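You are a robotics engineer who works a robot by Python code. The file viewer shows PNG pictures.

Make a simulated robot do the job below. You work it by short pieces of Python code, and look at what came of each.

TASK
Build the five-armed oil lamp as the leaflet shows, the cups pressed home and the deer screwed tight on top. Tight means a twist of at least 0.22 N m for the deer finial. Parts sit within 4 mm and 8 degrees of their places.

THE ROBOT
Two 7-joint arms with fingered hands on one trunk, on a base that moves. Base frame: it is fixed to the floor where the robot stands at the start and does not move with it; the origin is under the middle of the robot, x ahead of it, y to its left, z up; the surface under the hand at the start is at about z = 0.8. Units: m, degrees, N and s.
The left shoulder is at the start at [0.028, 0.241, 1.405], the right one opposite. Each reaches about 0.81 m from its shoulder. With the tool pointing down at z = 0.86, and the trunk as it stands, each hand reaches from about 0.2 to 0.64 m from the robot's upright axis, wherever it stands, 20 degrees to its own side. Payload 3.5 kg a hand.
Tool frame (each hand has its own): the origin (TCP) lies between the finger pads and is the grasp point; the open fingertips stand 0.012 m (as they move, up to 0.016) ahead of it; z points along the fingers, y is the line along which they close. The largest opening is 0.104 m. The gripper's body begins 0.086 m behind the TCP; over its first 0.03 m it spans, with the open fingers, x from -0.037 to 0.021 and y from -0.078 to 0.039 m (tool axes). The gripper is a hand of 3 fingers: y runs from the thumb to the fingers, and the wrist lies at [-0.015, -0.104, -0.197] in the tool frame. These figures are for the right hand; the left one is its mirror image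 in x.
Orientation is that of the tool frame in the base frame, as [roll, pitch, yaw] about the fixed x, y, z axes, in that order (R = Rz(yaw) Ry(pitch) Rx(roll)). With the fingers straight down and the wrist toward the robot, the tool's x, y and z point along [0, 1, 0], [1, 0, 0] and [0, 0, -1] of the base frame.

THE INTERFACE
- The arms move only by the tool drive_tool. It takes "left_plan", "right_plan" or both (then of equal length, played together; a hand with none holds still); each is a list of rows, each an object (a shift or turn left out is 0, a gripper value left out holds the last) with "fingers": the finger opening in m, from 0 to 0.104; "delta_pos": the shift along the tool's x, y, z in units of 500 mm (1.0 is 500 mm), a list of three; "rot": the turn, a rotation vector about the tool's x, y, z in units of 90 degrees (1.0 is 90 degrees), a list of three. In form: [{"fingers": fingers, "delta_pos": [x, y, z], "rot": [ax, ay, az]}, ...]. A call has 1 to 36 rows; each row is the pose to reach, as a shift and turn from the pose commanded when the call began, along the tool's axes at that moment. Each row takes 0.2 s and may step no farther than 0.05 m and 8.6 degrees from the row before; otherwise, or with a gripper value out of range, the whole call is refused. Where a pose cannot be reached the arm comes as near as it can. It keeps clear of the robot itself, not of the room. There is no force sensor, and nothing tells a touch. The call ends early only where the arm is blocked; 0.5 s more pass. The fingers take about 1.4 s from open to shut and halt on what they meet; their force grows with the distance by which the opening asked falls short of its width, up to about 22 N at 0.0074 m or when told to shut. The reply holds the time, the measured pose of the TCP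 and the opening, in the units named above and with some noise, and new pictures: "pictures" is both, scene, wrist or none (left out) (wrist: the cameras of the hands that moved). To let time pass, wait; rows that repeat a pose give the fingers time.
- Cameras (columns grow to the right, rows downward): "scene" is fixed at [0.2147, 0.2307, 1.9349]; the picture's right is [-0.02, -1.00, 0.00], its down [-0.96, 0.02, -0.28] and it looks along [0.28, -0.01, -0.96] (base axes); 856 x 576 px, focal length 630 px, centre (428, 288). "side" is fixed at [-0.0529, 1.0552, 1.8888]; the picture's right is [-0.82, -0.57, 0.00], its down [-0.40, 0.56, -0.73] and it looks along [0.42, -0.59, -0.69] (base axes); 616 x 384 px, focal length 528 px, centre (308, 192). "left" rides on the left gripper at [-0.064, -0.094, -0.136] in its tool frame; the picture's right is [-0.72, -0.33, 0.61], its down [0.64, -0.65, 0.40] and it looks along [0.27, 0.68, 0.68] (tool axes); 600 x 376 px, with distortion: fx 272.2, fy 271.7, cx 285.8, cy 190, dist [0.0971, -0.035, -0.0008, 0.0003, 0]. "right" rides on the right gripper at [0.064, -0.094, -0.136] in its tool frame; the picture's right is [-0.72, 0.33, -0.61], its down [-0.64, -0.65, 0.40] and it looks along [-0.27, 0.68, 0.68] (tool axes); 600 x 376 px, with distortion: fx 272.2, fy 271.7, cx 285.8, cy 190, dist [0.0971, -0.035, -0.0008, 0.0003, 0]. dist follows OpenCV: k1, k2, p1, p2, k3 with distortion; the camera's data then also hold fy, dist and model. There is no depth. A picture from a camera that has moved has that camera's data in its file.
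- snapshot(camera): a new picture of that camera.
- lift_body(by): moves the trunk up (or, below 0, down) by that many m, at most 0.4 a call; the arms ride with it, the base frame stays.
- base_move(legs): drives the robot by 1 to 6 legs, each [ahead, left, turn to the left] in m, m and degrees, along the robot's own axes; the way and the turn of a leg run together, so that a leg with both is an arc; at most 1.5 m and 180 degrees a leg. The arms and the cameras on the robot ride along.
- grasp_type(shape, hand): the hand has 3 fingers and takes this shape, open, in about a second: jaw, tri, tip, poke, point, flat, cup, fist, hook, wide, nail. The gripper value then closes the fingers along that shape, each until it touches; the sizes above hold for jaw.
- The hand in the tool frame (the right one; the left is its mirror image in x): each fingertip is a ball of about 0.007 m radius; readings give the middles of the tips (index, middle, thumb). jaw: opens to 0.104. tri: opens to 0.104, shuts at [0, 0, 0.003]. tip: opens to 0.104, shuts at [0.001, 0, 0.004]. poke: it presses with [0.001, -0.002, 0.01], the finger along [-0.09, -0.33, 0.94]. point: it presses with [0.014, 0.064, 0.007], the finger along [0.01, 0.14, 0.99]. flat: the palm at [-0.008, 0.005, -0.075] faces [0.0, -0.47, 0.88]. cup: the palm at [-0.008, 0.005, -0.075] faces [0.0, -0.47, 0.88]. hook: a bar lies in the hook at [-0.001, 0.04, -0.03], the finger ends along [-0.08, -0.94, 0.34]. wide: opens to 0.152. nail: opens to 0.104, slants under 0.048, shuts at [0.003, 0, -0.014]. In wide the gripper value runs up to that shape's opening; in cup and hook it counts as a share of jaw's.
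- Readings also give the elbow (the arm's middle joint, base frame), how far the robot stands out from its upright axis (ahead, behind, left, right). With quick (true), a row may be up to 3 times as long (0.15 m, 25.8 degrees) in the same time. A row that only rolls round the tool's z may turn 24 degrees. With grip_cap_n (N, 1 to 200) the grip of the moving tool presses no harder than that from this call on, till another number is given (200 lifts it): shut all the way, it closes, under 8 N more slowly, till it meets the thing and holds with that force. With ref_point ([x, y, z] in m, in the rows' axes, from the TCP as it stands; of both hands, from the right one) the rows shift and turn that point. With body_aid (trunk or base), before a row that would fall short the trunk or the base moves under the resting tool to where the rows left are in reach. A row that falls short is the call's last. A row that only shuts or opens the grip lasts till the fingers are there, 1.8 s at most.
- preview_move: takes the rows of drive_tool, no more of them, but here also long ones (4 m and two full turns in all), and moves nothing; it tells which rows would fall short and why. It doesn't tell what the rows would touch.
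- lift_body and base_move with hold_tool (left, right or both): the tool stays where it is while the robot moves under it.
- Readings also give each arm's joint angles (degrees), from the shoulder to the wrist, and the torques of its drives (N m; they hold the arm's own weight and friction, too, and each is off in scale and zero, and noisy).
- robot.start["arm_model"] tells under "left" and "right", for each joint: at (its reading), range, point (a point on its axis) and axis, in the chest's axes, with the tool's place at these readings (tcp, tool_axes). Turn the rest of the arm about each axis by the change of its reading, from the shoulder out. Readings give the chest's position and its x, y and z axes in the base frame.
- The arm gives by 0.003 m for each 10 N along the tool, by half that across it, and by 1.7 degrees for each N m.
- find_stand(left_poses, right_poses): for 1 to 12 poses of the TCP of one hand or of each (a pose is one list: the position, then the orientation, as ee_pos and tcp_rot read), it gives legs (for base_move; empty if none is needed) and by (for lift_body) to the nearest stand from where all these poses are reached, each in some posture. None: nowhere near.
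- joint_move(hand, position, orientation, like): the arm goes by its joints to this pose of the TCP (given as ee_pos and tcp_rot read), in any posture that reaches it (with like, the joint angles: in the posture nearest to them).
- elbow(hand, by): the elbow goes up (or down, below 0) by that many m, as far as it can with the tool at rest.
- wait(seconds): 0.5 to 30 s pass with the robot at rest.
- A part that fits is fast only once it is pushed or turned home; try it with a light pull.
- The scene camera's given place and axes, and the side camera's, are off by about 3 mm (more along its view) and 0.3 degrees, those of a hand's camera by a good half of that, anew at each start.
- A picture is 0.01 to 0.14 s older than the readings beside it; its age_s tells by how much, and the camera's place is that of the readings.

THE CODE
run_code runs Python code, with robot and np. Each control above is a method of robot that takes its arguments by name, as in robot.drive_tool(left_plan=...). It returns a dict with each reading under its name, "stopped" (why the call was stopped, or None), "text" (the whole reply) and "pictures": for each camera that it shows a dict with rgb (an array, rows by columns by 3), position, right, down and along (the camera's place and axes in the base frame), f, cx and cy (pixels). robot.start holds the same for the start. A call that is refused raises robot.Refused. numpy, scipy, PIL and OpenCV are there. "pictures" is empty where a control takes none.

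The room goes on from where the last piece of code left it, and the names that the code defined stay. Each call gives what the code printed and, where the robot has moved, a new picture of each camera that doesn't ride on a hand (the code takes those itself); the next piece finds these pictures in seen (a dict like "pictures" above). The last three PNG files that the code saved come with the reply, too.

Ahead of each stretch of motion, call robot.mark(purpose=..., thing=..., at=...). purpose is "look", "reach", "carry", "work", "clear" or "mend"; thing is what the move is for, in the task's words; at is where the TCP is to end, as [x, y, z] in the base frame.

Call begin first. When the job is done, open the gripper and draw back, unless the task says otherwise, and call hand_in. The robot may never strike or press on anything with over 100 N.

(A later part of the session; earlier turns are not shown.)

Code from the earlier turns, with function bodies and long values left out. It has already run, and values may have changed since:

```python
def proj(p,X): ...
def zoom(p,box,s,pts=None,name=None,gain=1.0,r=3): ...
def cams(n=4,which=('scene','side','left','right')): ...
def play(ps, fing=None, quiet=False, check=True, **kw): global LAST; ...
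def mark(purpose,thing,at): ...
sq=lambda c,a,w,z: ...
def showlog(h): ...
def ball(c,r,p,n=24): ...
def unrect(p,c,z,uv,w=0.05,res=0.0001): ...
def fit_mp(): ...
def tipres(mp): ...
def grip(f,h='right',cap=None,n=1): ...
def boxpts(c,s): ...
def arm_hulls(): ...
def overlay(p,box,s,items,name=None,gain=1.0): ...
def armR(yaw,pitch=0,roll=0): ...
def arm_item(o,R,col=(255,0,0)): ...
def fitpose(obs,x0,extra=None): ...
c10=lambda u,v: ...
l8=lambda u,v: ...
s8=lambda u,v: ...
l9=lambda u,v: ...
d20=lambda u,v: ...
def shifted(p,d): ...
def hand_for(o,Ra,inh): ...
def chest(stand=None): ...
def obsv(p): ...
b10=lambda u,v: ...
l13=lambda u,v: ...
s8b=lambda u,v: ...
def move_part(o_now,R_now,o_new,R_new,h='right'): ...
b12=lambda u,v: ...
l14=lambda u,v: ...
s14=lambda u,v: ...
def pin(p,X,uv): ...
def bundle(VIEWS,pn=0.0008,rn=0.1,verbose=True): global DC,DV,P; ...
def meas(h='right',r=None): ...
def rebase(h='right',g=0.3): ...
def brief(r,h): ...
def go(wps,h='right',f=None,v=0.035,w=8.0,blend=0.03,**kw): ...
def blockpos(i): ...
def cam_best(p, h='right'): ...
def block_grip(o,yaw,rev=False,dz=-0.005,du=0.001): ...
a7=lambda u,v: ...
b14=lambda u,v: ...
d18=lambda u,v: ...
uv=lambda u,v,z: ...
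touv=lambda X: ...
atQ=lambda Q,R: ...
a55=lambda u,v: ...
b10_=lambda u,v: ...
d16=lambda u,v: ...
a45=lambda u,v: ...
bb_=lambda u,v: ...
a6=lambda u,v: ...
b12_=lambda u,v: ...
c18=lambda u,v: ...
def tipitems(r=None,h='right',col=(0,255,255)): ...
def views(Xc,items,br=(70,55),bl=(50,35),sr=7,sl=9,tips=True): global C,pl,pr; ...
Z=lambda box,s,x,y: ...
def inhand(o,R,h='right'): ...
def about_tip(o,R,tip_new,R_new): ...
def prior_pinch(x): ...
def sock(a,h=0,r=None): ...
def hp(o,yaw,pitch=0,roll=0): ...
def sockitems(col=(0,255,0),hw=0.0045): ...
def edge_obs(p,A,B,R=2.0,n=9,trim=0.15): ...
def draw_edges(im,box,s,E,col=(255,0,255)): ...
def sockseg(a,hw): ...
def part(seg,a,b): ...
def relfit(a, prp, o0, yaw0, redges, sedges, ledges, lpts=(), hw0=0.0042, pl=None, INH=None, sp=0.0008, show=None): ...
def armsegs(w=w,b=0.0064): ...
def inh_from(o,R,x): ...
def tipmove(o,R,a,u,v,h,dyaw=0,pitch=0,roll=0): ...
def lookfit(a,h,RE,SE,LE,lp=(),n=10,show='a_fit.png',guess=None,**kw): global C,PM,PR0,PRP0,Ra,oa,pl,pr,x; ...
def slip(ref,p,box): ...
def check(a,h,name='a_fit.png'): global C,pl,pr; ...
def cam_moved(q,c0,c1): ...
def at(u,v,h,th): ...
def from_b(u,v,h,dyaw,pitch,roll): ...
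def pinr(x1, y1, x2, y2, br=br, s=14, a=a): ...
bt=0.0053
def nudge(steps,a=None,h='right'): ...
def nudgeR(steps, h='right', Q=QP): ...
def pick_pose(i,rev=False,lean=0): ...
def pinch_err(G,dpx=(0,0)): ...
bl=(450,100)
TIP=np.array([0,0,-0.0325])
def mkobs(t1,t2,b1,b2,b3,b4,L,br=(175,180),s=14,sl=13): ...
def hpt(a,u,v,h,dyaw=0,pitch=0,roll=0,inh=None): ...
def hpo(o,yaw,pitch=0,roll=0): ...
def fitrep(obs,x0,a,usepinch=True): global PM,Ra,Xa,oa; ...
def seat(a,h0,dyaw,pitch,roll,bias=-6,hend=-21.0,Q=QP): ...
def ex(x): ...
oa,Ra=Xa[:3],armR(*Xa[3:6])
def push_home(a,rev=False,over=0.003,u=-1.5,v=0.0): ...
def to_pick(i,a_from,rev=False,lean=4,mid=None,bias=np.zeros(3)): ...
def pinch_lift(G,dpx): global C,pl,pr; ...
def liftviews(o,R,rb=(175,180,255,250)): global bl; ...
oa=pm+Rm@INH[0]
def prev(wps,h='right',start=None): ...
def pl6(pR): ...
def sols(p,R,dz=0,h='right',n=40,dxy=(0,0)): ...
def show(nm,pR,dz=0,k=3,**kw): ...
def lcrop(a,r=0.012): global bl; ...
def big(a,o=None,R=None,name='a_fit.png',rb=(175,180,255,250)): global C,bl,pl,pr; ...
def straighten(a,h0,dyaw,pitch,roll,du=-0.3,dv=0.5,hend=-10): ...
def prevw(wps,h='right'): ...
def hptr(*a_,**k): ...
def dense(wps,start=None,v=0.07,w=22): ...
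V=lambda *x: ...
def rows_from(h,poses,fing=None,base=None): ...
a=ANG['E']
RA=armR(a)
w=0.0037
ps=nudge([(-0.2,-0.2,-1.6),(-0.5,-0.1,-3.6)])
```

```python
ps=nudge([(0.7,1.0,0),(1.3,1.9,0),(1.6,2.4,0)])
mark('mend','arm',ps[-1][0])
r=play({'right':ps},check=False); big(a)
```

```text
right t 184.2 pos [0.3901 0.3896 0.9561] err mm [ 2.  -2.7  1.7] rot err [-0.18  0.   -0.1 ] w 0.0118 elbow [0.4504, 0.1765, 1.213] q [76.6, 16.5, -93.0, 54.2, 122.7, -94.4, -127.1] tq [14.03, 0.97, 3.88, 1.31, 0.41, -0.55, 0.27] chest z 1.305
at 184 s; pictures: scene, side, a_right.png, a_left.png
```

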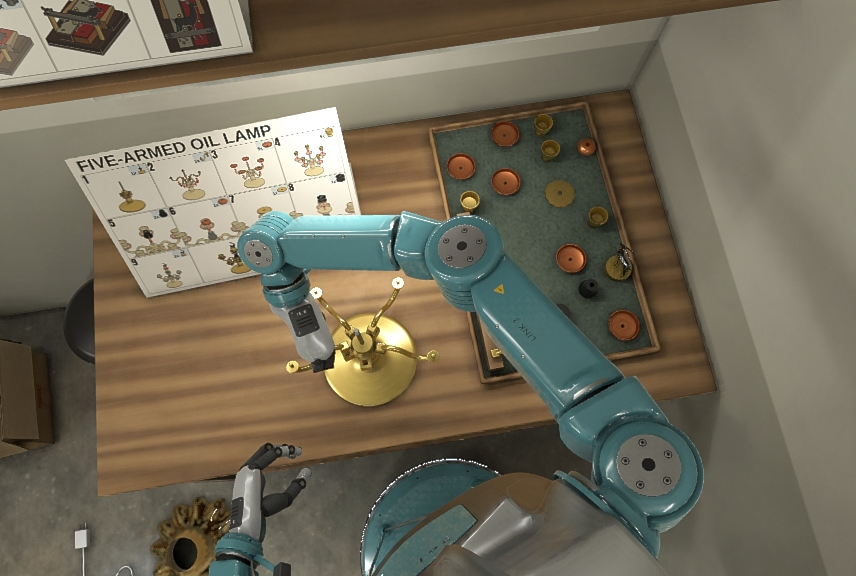

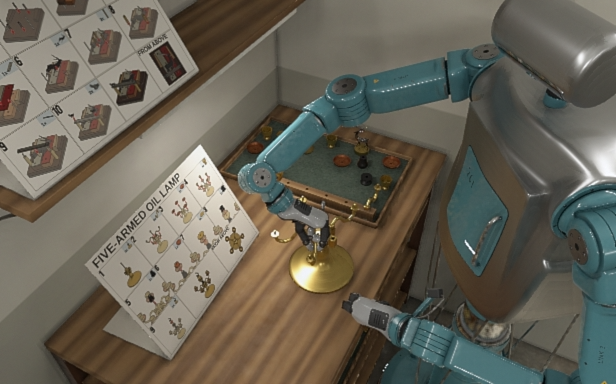

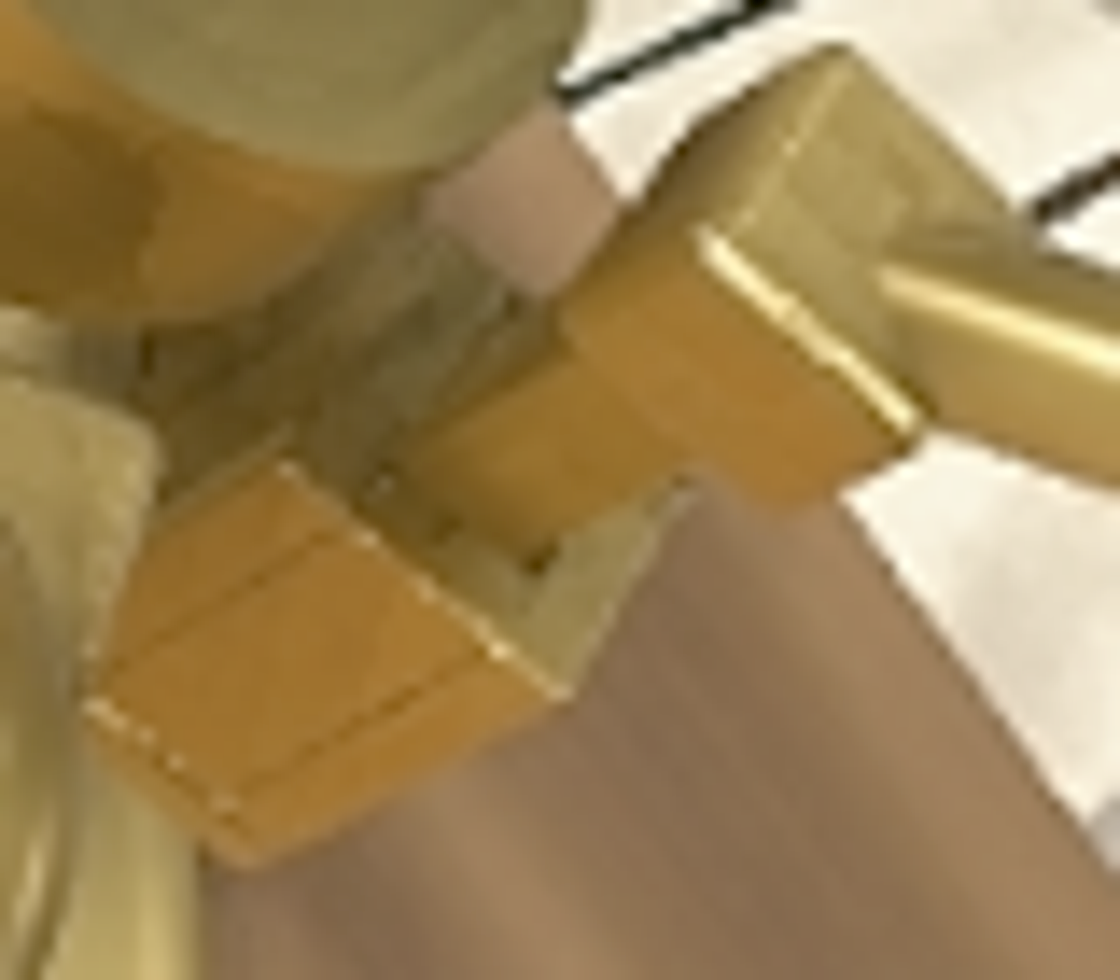

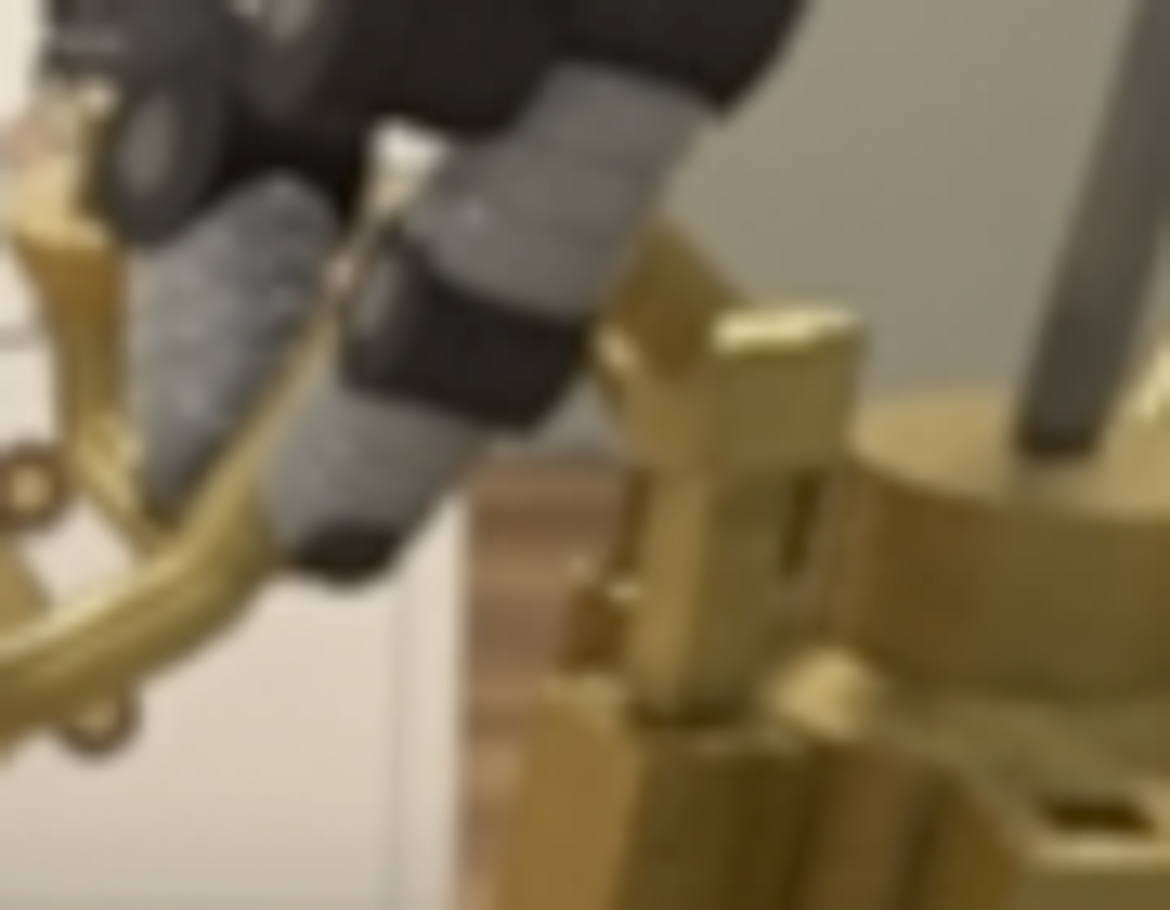

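```python
prp=pinr(385,468,538,577,br=(175,180),a=a)
obs=mkobs((408,462),(530,555),(700,230),(838,47),(918,432),(785,520),[((w,w,TIP[2]),(682,712),.8),((w,-w,TIP[2]),(632,690),.8),((bt,bt+.0004,-.0003),(716,337),.6),((-bt,bt+.0004,-.0003),(858,320),.6)])
fitrep(obs,np.r_[sock(a,0.034),a,-7,9],a)
for c in [(-w,-w),(w,-w),(w,w),(-w,w)]: print(c,(RA.T@(oa+Ra@np.r_[c,TIP[2]]-sock(a))*1000).round(1))
C=cams(16); pr=cam_best(C['right']); pl=obsv(C['left'])
zoom(pr,(190,195,230,232),28,name='a_right.png',gain=1.8)
c=proj(pl,sock(a))[0].astype(int); zoom(pl,(c[0]-20,c[1]-20,c[0]+20,c[1]+12),28,name='a_left.png',gain=1.8)
```

```text
pin [ 1.4  1.  -1.3]
[-0.8 -1.   0.3  0.5  1.   2.1  1.2  0.3 -1.1 -2.1 -1.2 -0.7 -2.   1.1 -2.1  1.8  1.9 -2.4 -1.4 -0.2 -0.3 -0.9 -0.7]
tip [-0.06  0.5   0.51] dyaw,pitch,roll [-0.5 -3.7 11.5]
pinch in arm [ 38.8  -1.3 -11.7]
(-0.0037, -0.0037) [-3.7 -3.1 -0.5]
(0.0037, -0.0037) [ 3.6 -3.2  0. ]
(0.0037, 0.0037) [3.6 4.1 1.5]
(-0.0037, 0.0037) [-3.8  4.2  1. ]
at 184 s; pictures: a_fit.png, a_right.png, a_left.png
```

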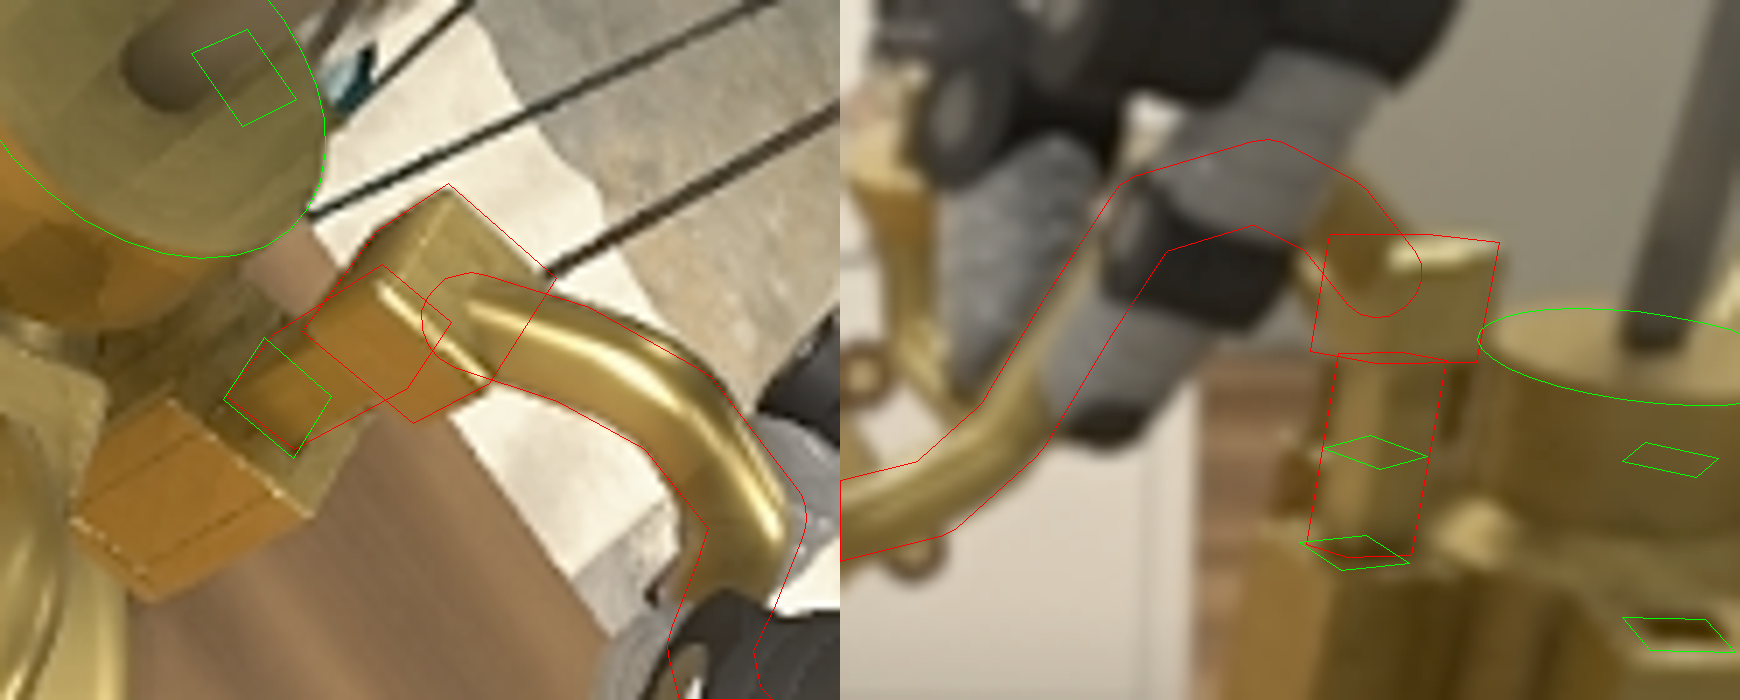

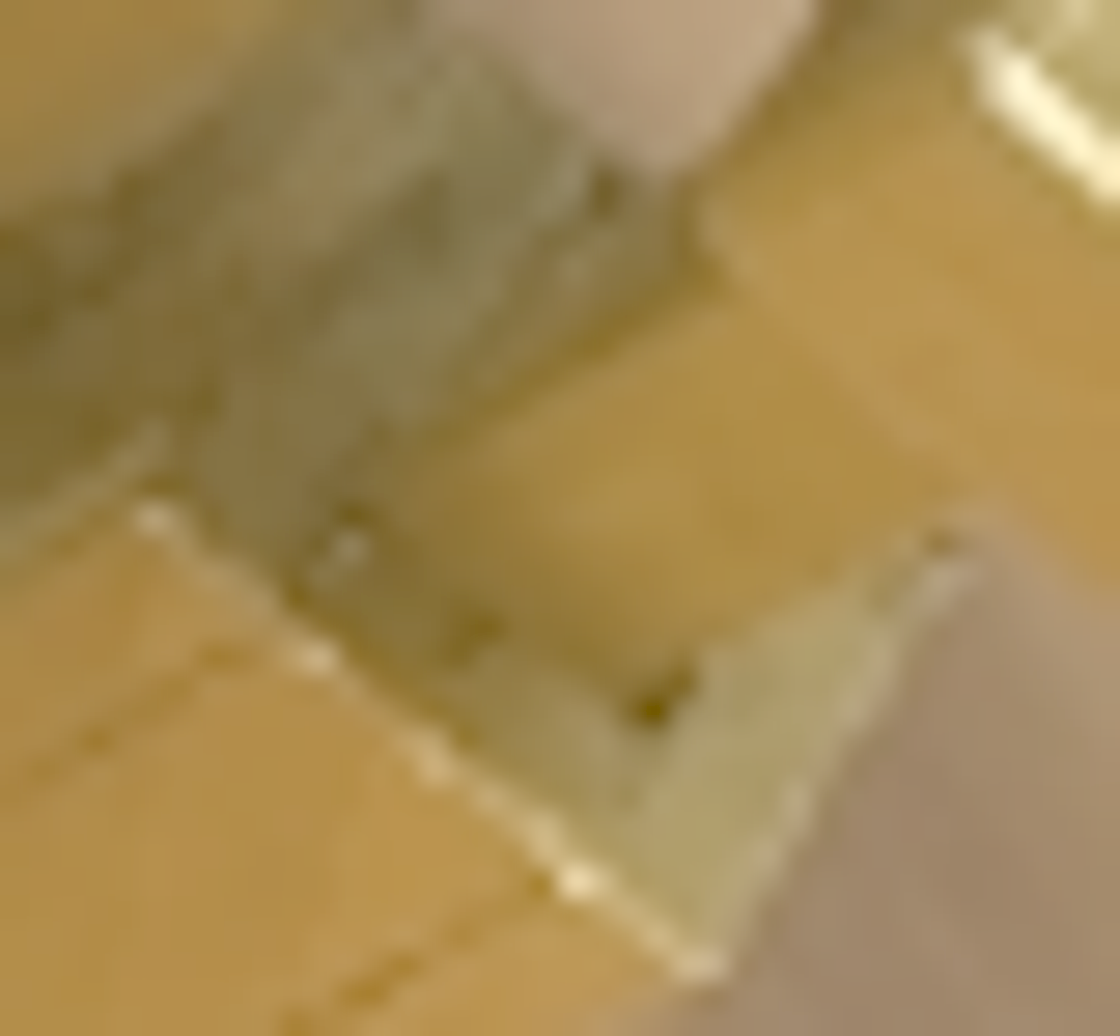

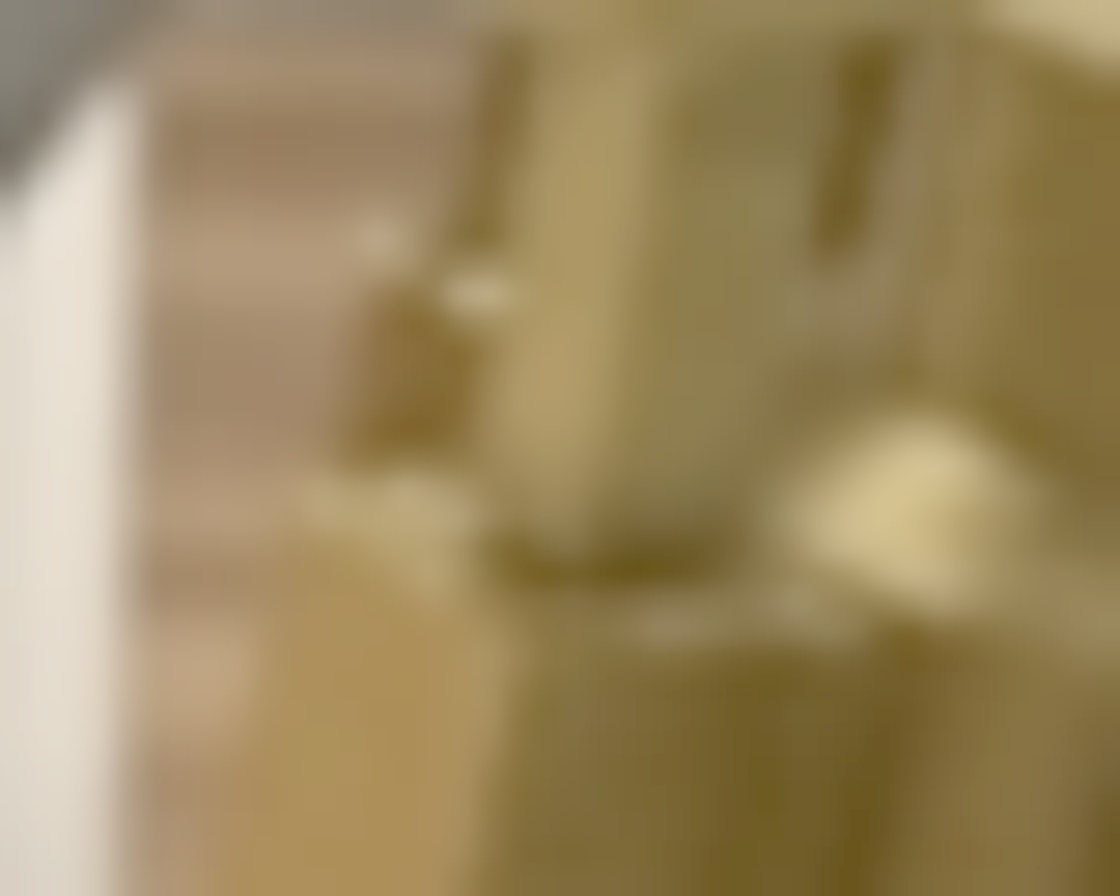

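```python
ps=[tipmove(oa,Ra,a,0.9,1.7,1.3,-0.3,-6.2,10),tipmove(oa,Ra,a,1.8,2.8,1.5,0,-8.7,8.7)]
mark('mend','arm',ps[-1][0])
r=play({'right':ps},check=True); big(a)
```

```text
right t 185.0 pos [0.3868 0.3891 0.9601] err mm [ 1.9 -1.2  1.2] rot err [-0.03  0.23 -0.34] w 0.0118 elbow [0.4645, 0.1475, 1.216] q [76.2, 22.1, -91.2, 63.8, 121.7, -88.9, -127.1] tq [14.98, 0.55, 4.86, 1.64, 0.76, -0.45, 0.23] chest z 1.305
at 185 s; pictures: scene, side, a_right.png, a_left.png
```

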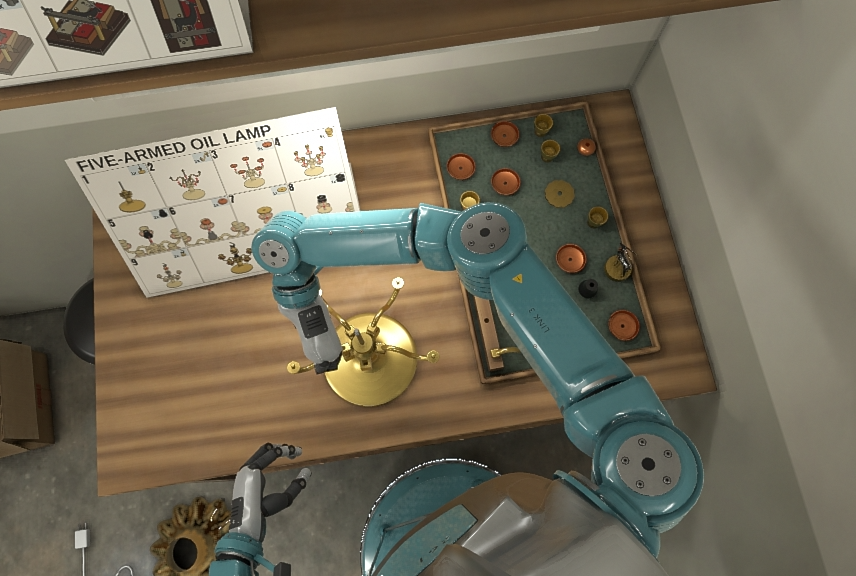

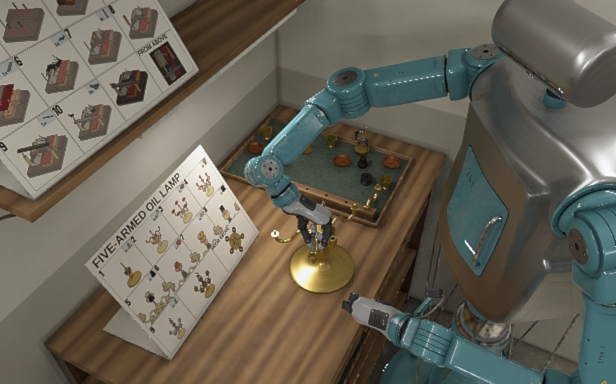

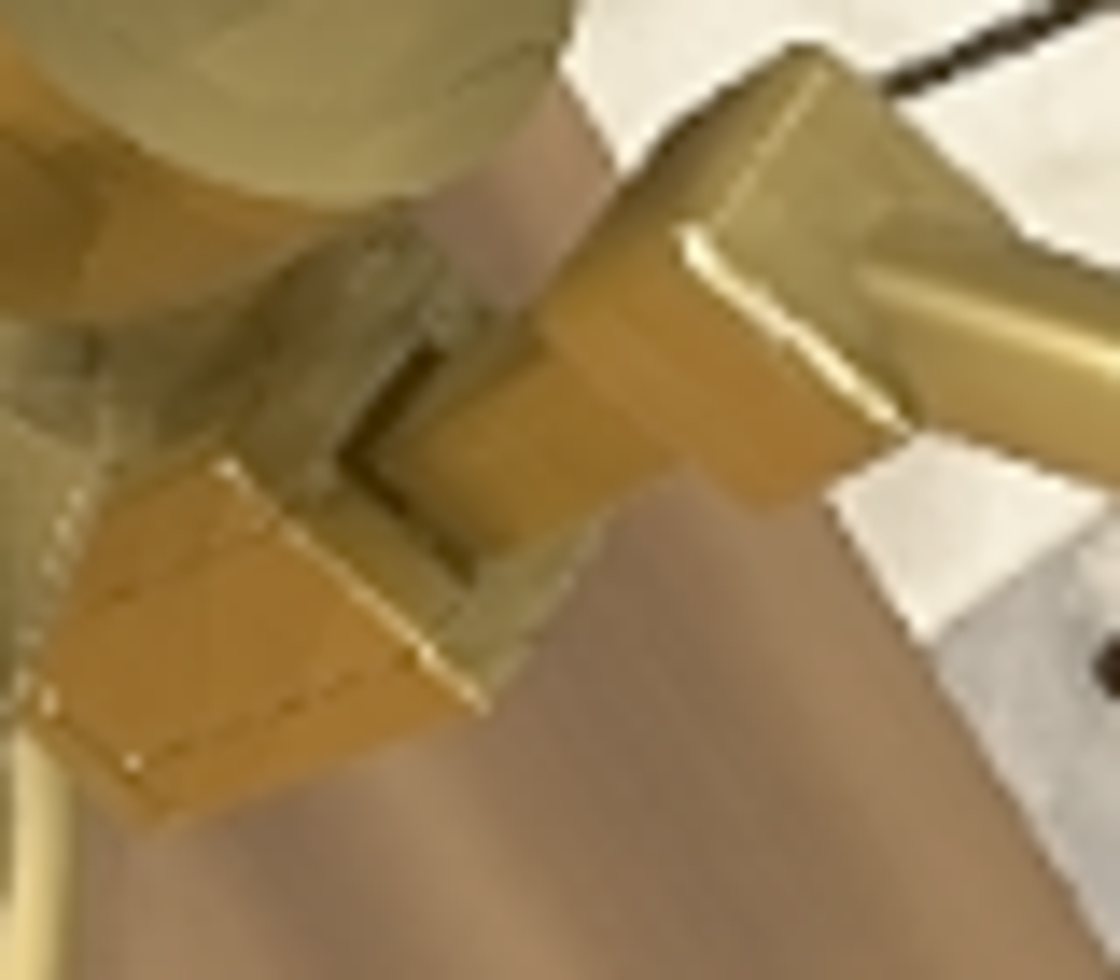

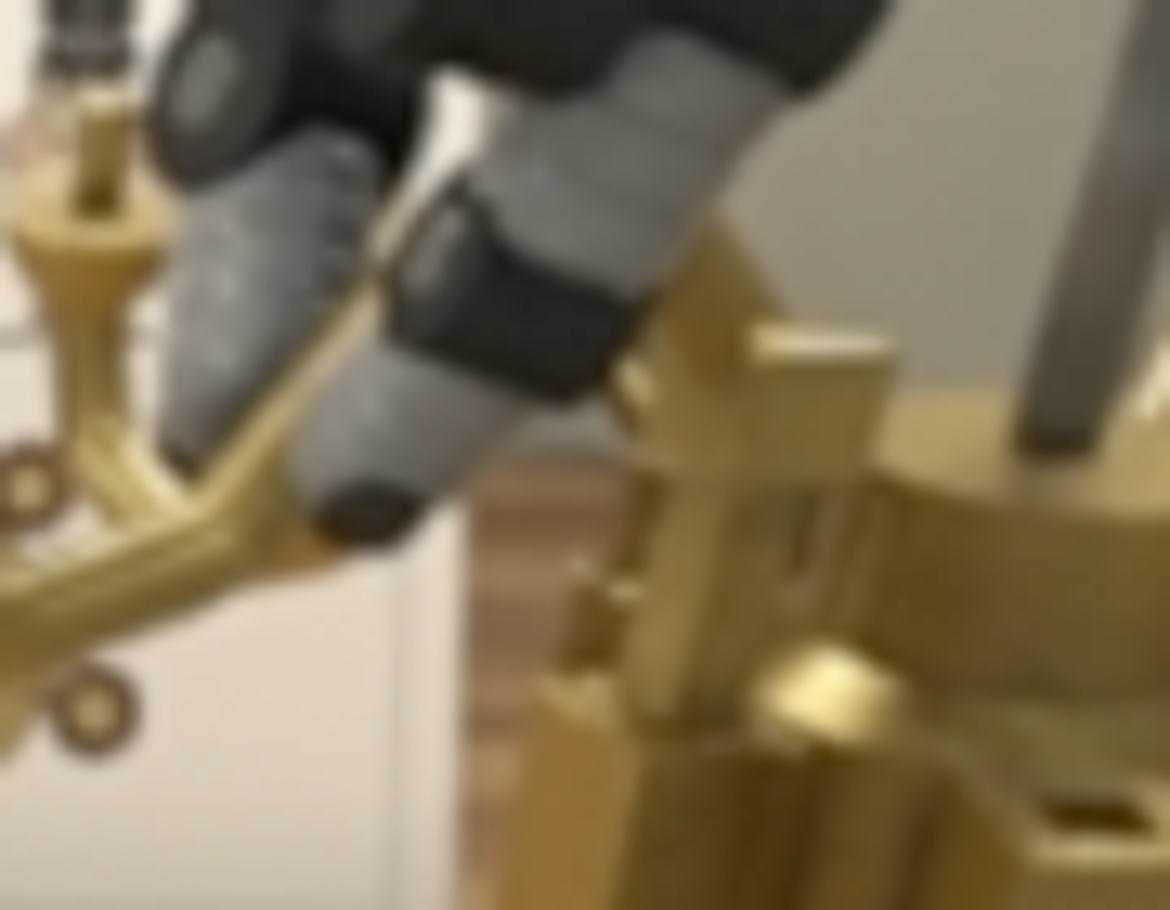

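```python
ps=nudge([(-1.2,-1.2,0),(-2.4,-2.4,-0.1),(-3.3,-3.1,-0.3),(-3.5,-3.1,-1.3)])
mark('carry','arm',ps[-1][0])
r=play({'right':ps},check=False); big(a)
```

```text
right t 186.0 pos [0.3913 0.3868 0.959 ] err mm [ 2.2 -1.6  1.3] rot err [-0.07  0.37 -0.35] w 0.0119 elbow [0.4647, 0.1419, 1.2168] q [76.0, 22.3, -91.0, 63.1, 121.7, -89.4, -127.9] tq [13.6, 0.47, 4.04, 0.82, 0.36, -0.67, 0.2] chest z 1.3051
at 186 s; pictures: scene, side, a_right.png, a_left.png
```

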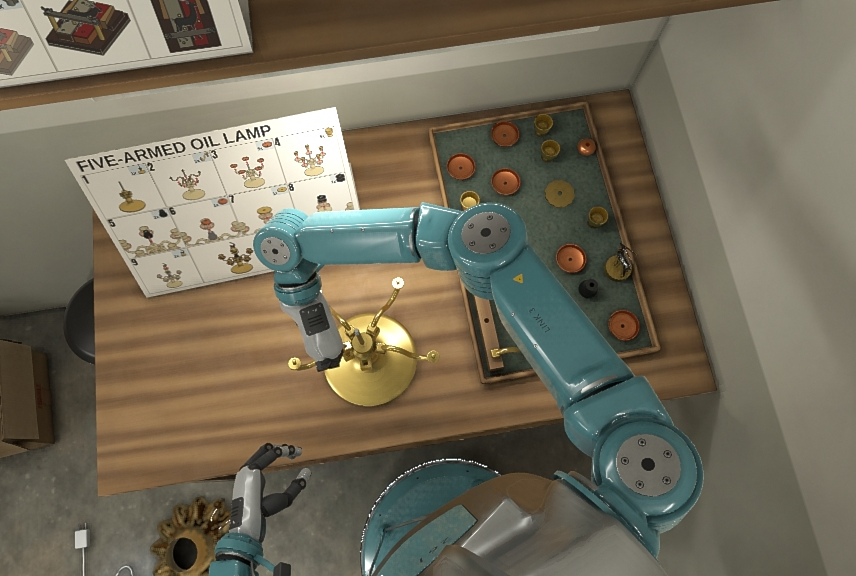

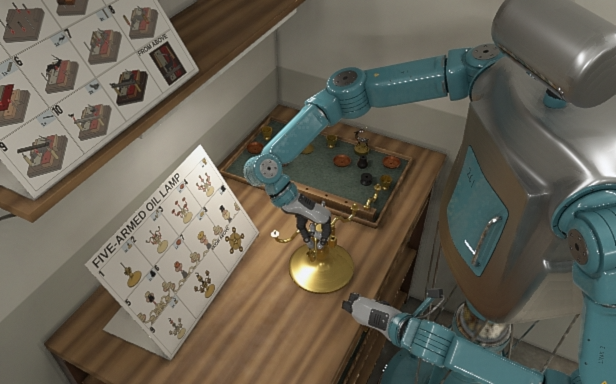

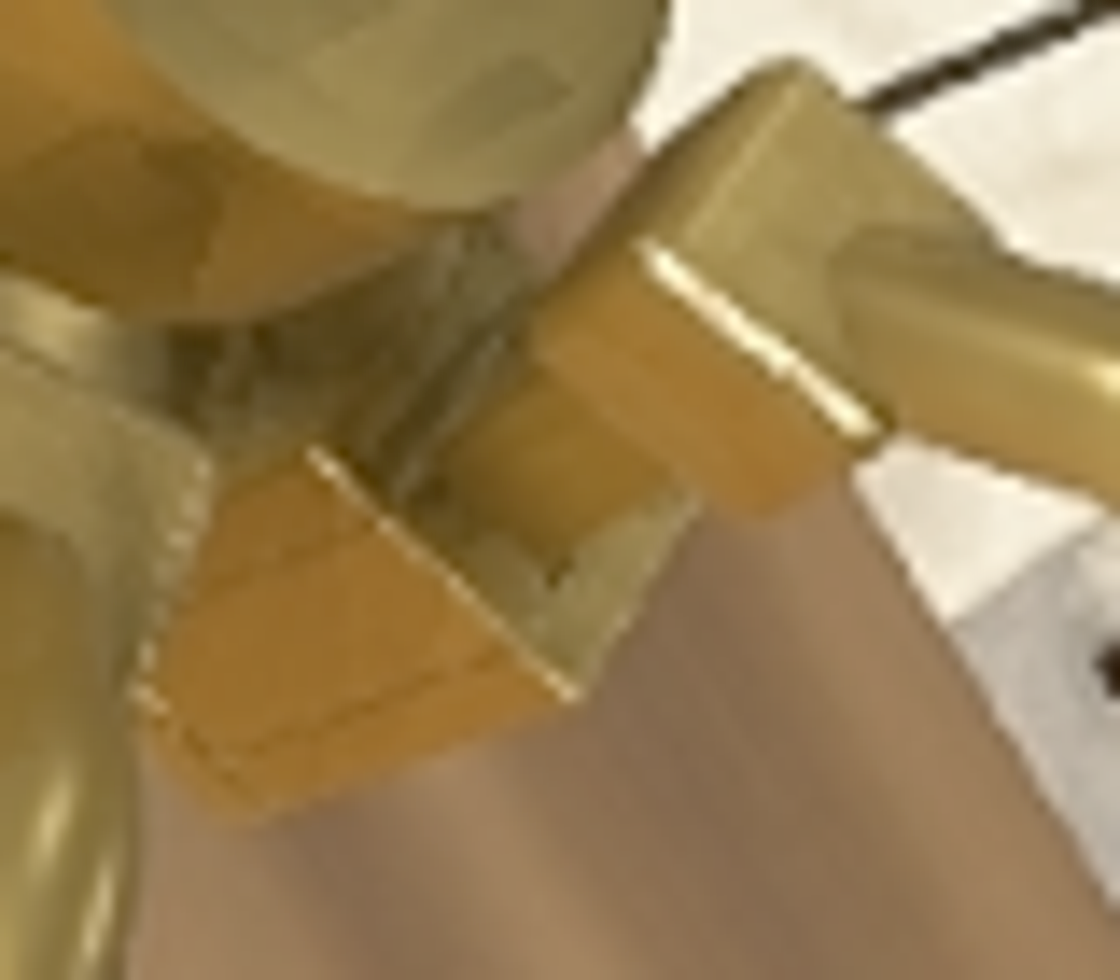

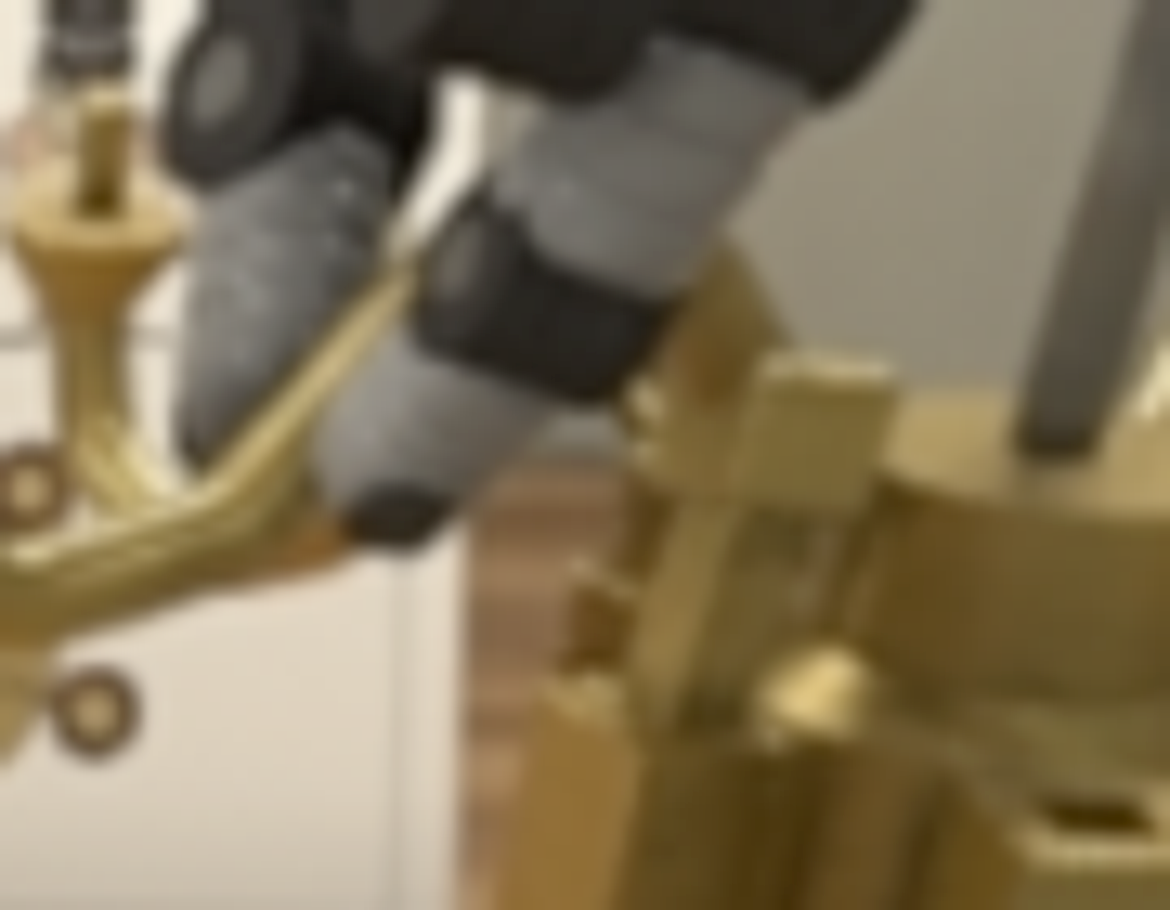

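```python
prp=pinr(420,462,556,585,br=(175,180),a=a)
obs=mkobs(None,None,(645,245),(797,60),(878,430),(765,520),[((bt,bt+.0004,-.0003),(760,372),.6),((-bt,bt+.0004,-.0003),(895,372),.6)])
def prior_in(x):
    R=armR(*x[3:6]); t=RA.T@(x[:3]+R@TIP-sock(a))*1000
    return np.r_[prior_pinch(x)*0.5,t[0]/0.3,t[1]/0.3]
pm,Rm=meas('right'); PM=(pm+prp['position']-pr['position'],Rm)
Xa,f=fitpose(obs,np.r_[sock(a,0.030),a,-9,10],prior_in); oa,Ra=Xa[:3],armR(*Xa[3:6]); print(f.round(1))
print('tip',(RA.T@(oa+Ra@TIP-sock(a))*1000).round(2),(Xa[3:]-[a,0,0]).round(1))
```

```text
pin [ 1.3  0.5 -1.1]
[ 2.4  1.2  0.4  0.1 -1.2 -1.5 -2.5  0.8  2.4 -1.8 -1.   0.5 -0.6 -1.2 -0.2  0.6  0.2]
tip [ 0.19  0.07 -2.58] [ -0.6 -11.5   8.3]
at 186 s; pictures: none, as the robot has not moved
```

```python
ps=straighten(a,-2.6,-0.6,-11,8.3,du=0.5,dv=0.7,hend=-9)
mark('carry','arm',ps[-1][0])
r=play({'right':ps},check=True); big(a)
```

```text
right t 187.3 pos [0.3843 0.3891 0.9472] err mm [ 1.3 -2.   2. ] rot err [ 0.04  0.19 -0.11] w 0.0118 elbow [0.4612, 0.1607, 1.2272] q [79.4, 19.5, -97.2, 68.7, 115.2, -84.8, -116.9] tq [14.58, -0.1, 4.8, 1.41, 0.61, -0.35, 0.14] chest z 1.3053
at 187 s; pictures: scene, side, a_right.png, a_left.png
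```

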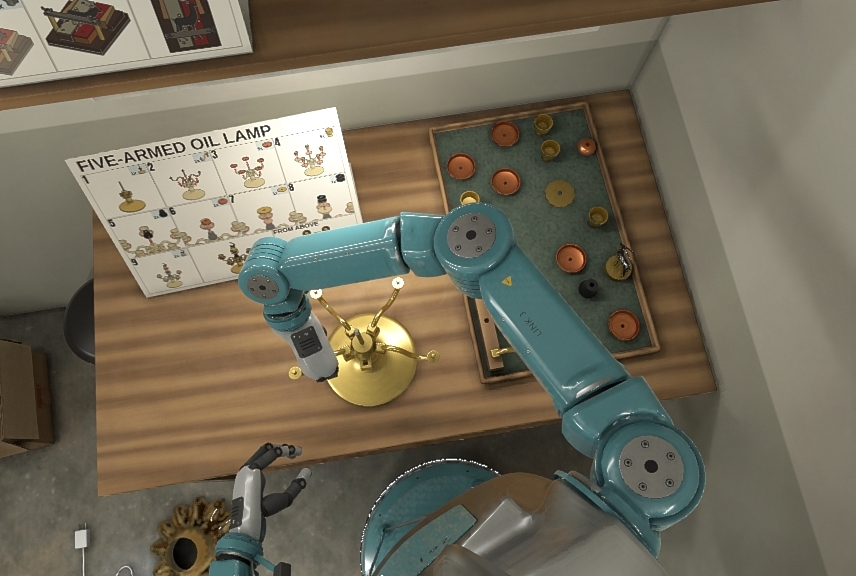

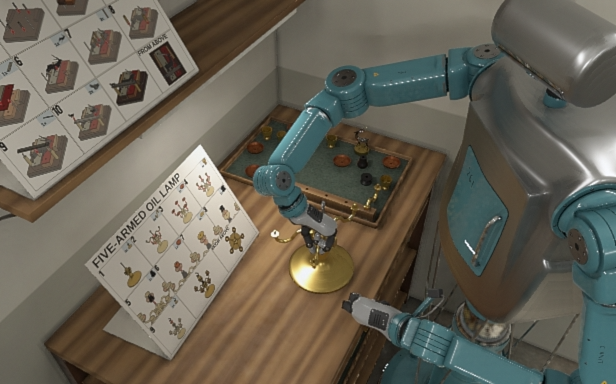

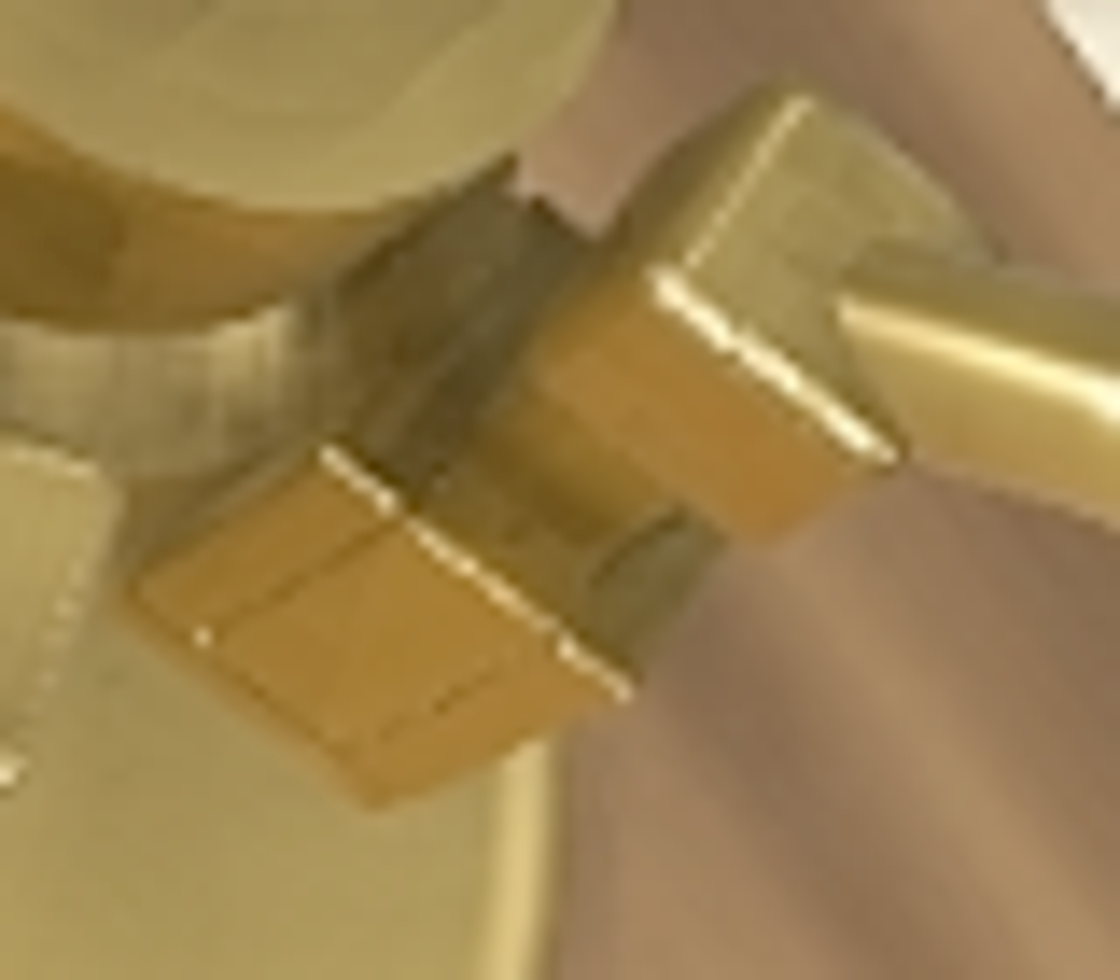

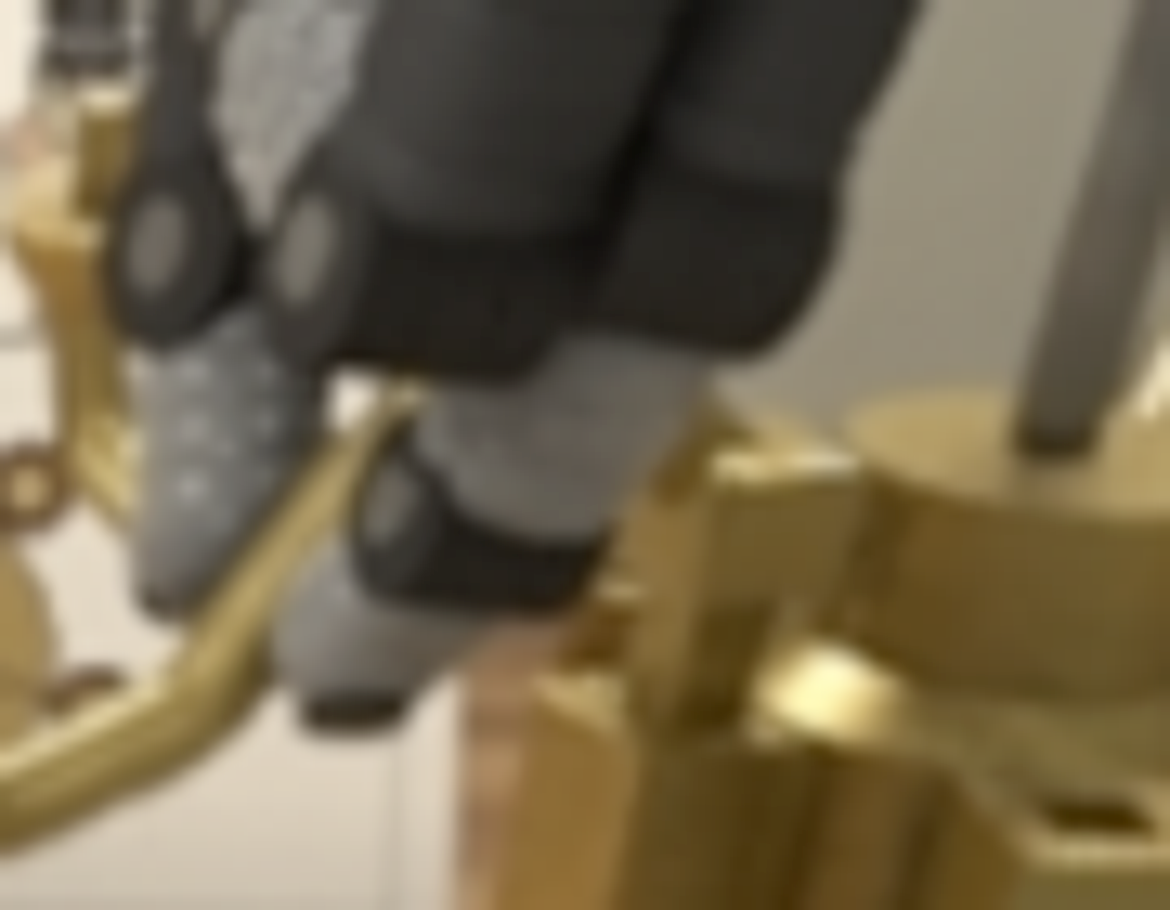

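```python
ps=nudge([(0.4,-1.0,-2),(0.5,-1.2,-6.5),(0.5,-1.2,-10.5),(0.5,-1.2,-11.8)])
mark('work','arm',ps[-1][0])
r=play({'right':ps},check=False); big(a)
it=[arm_item(sock(a,0.0122),armR(a,-1))]+sockitems(hw=.0042)
overlay(pl,(bl[0]-40,bl[1],bl[0]+90,bl[1]+90),9,it,'a_fit.png',gain=1.2)
```

```text
right t 188.5 pos [0.3863 0.3893 0.9359] err mm [ 2.3 -2.7  2.5] rot err [-0.01  0.34  0.01] w 0.0108 elbow [0.4579, 0.1649, 1.2237] q [78.1, 18.6, -97.2, 66.3, 114.6, -84.6, -118.5] tq [13.58, -0.04, 4.31, 0.94, 0.25, 0.46, 0.07] chest z 1.3053
at 189 s; pictures: scene, side, a_right.png, a_left.png, a_fit.png
```

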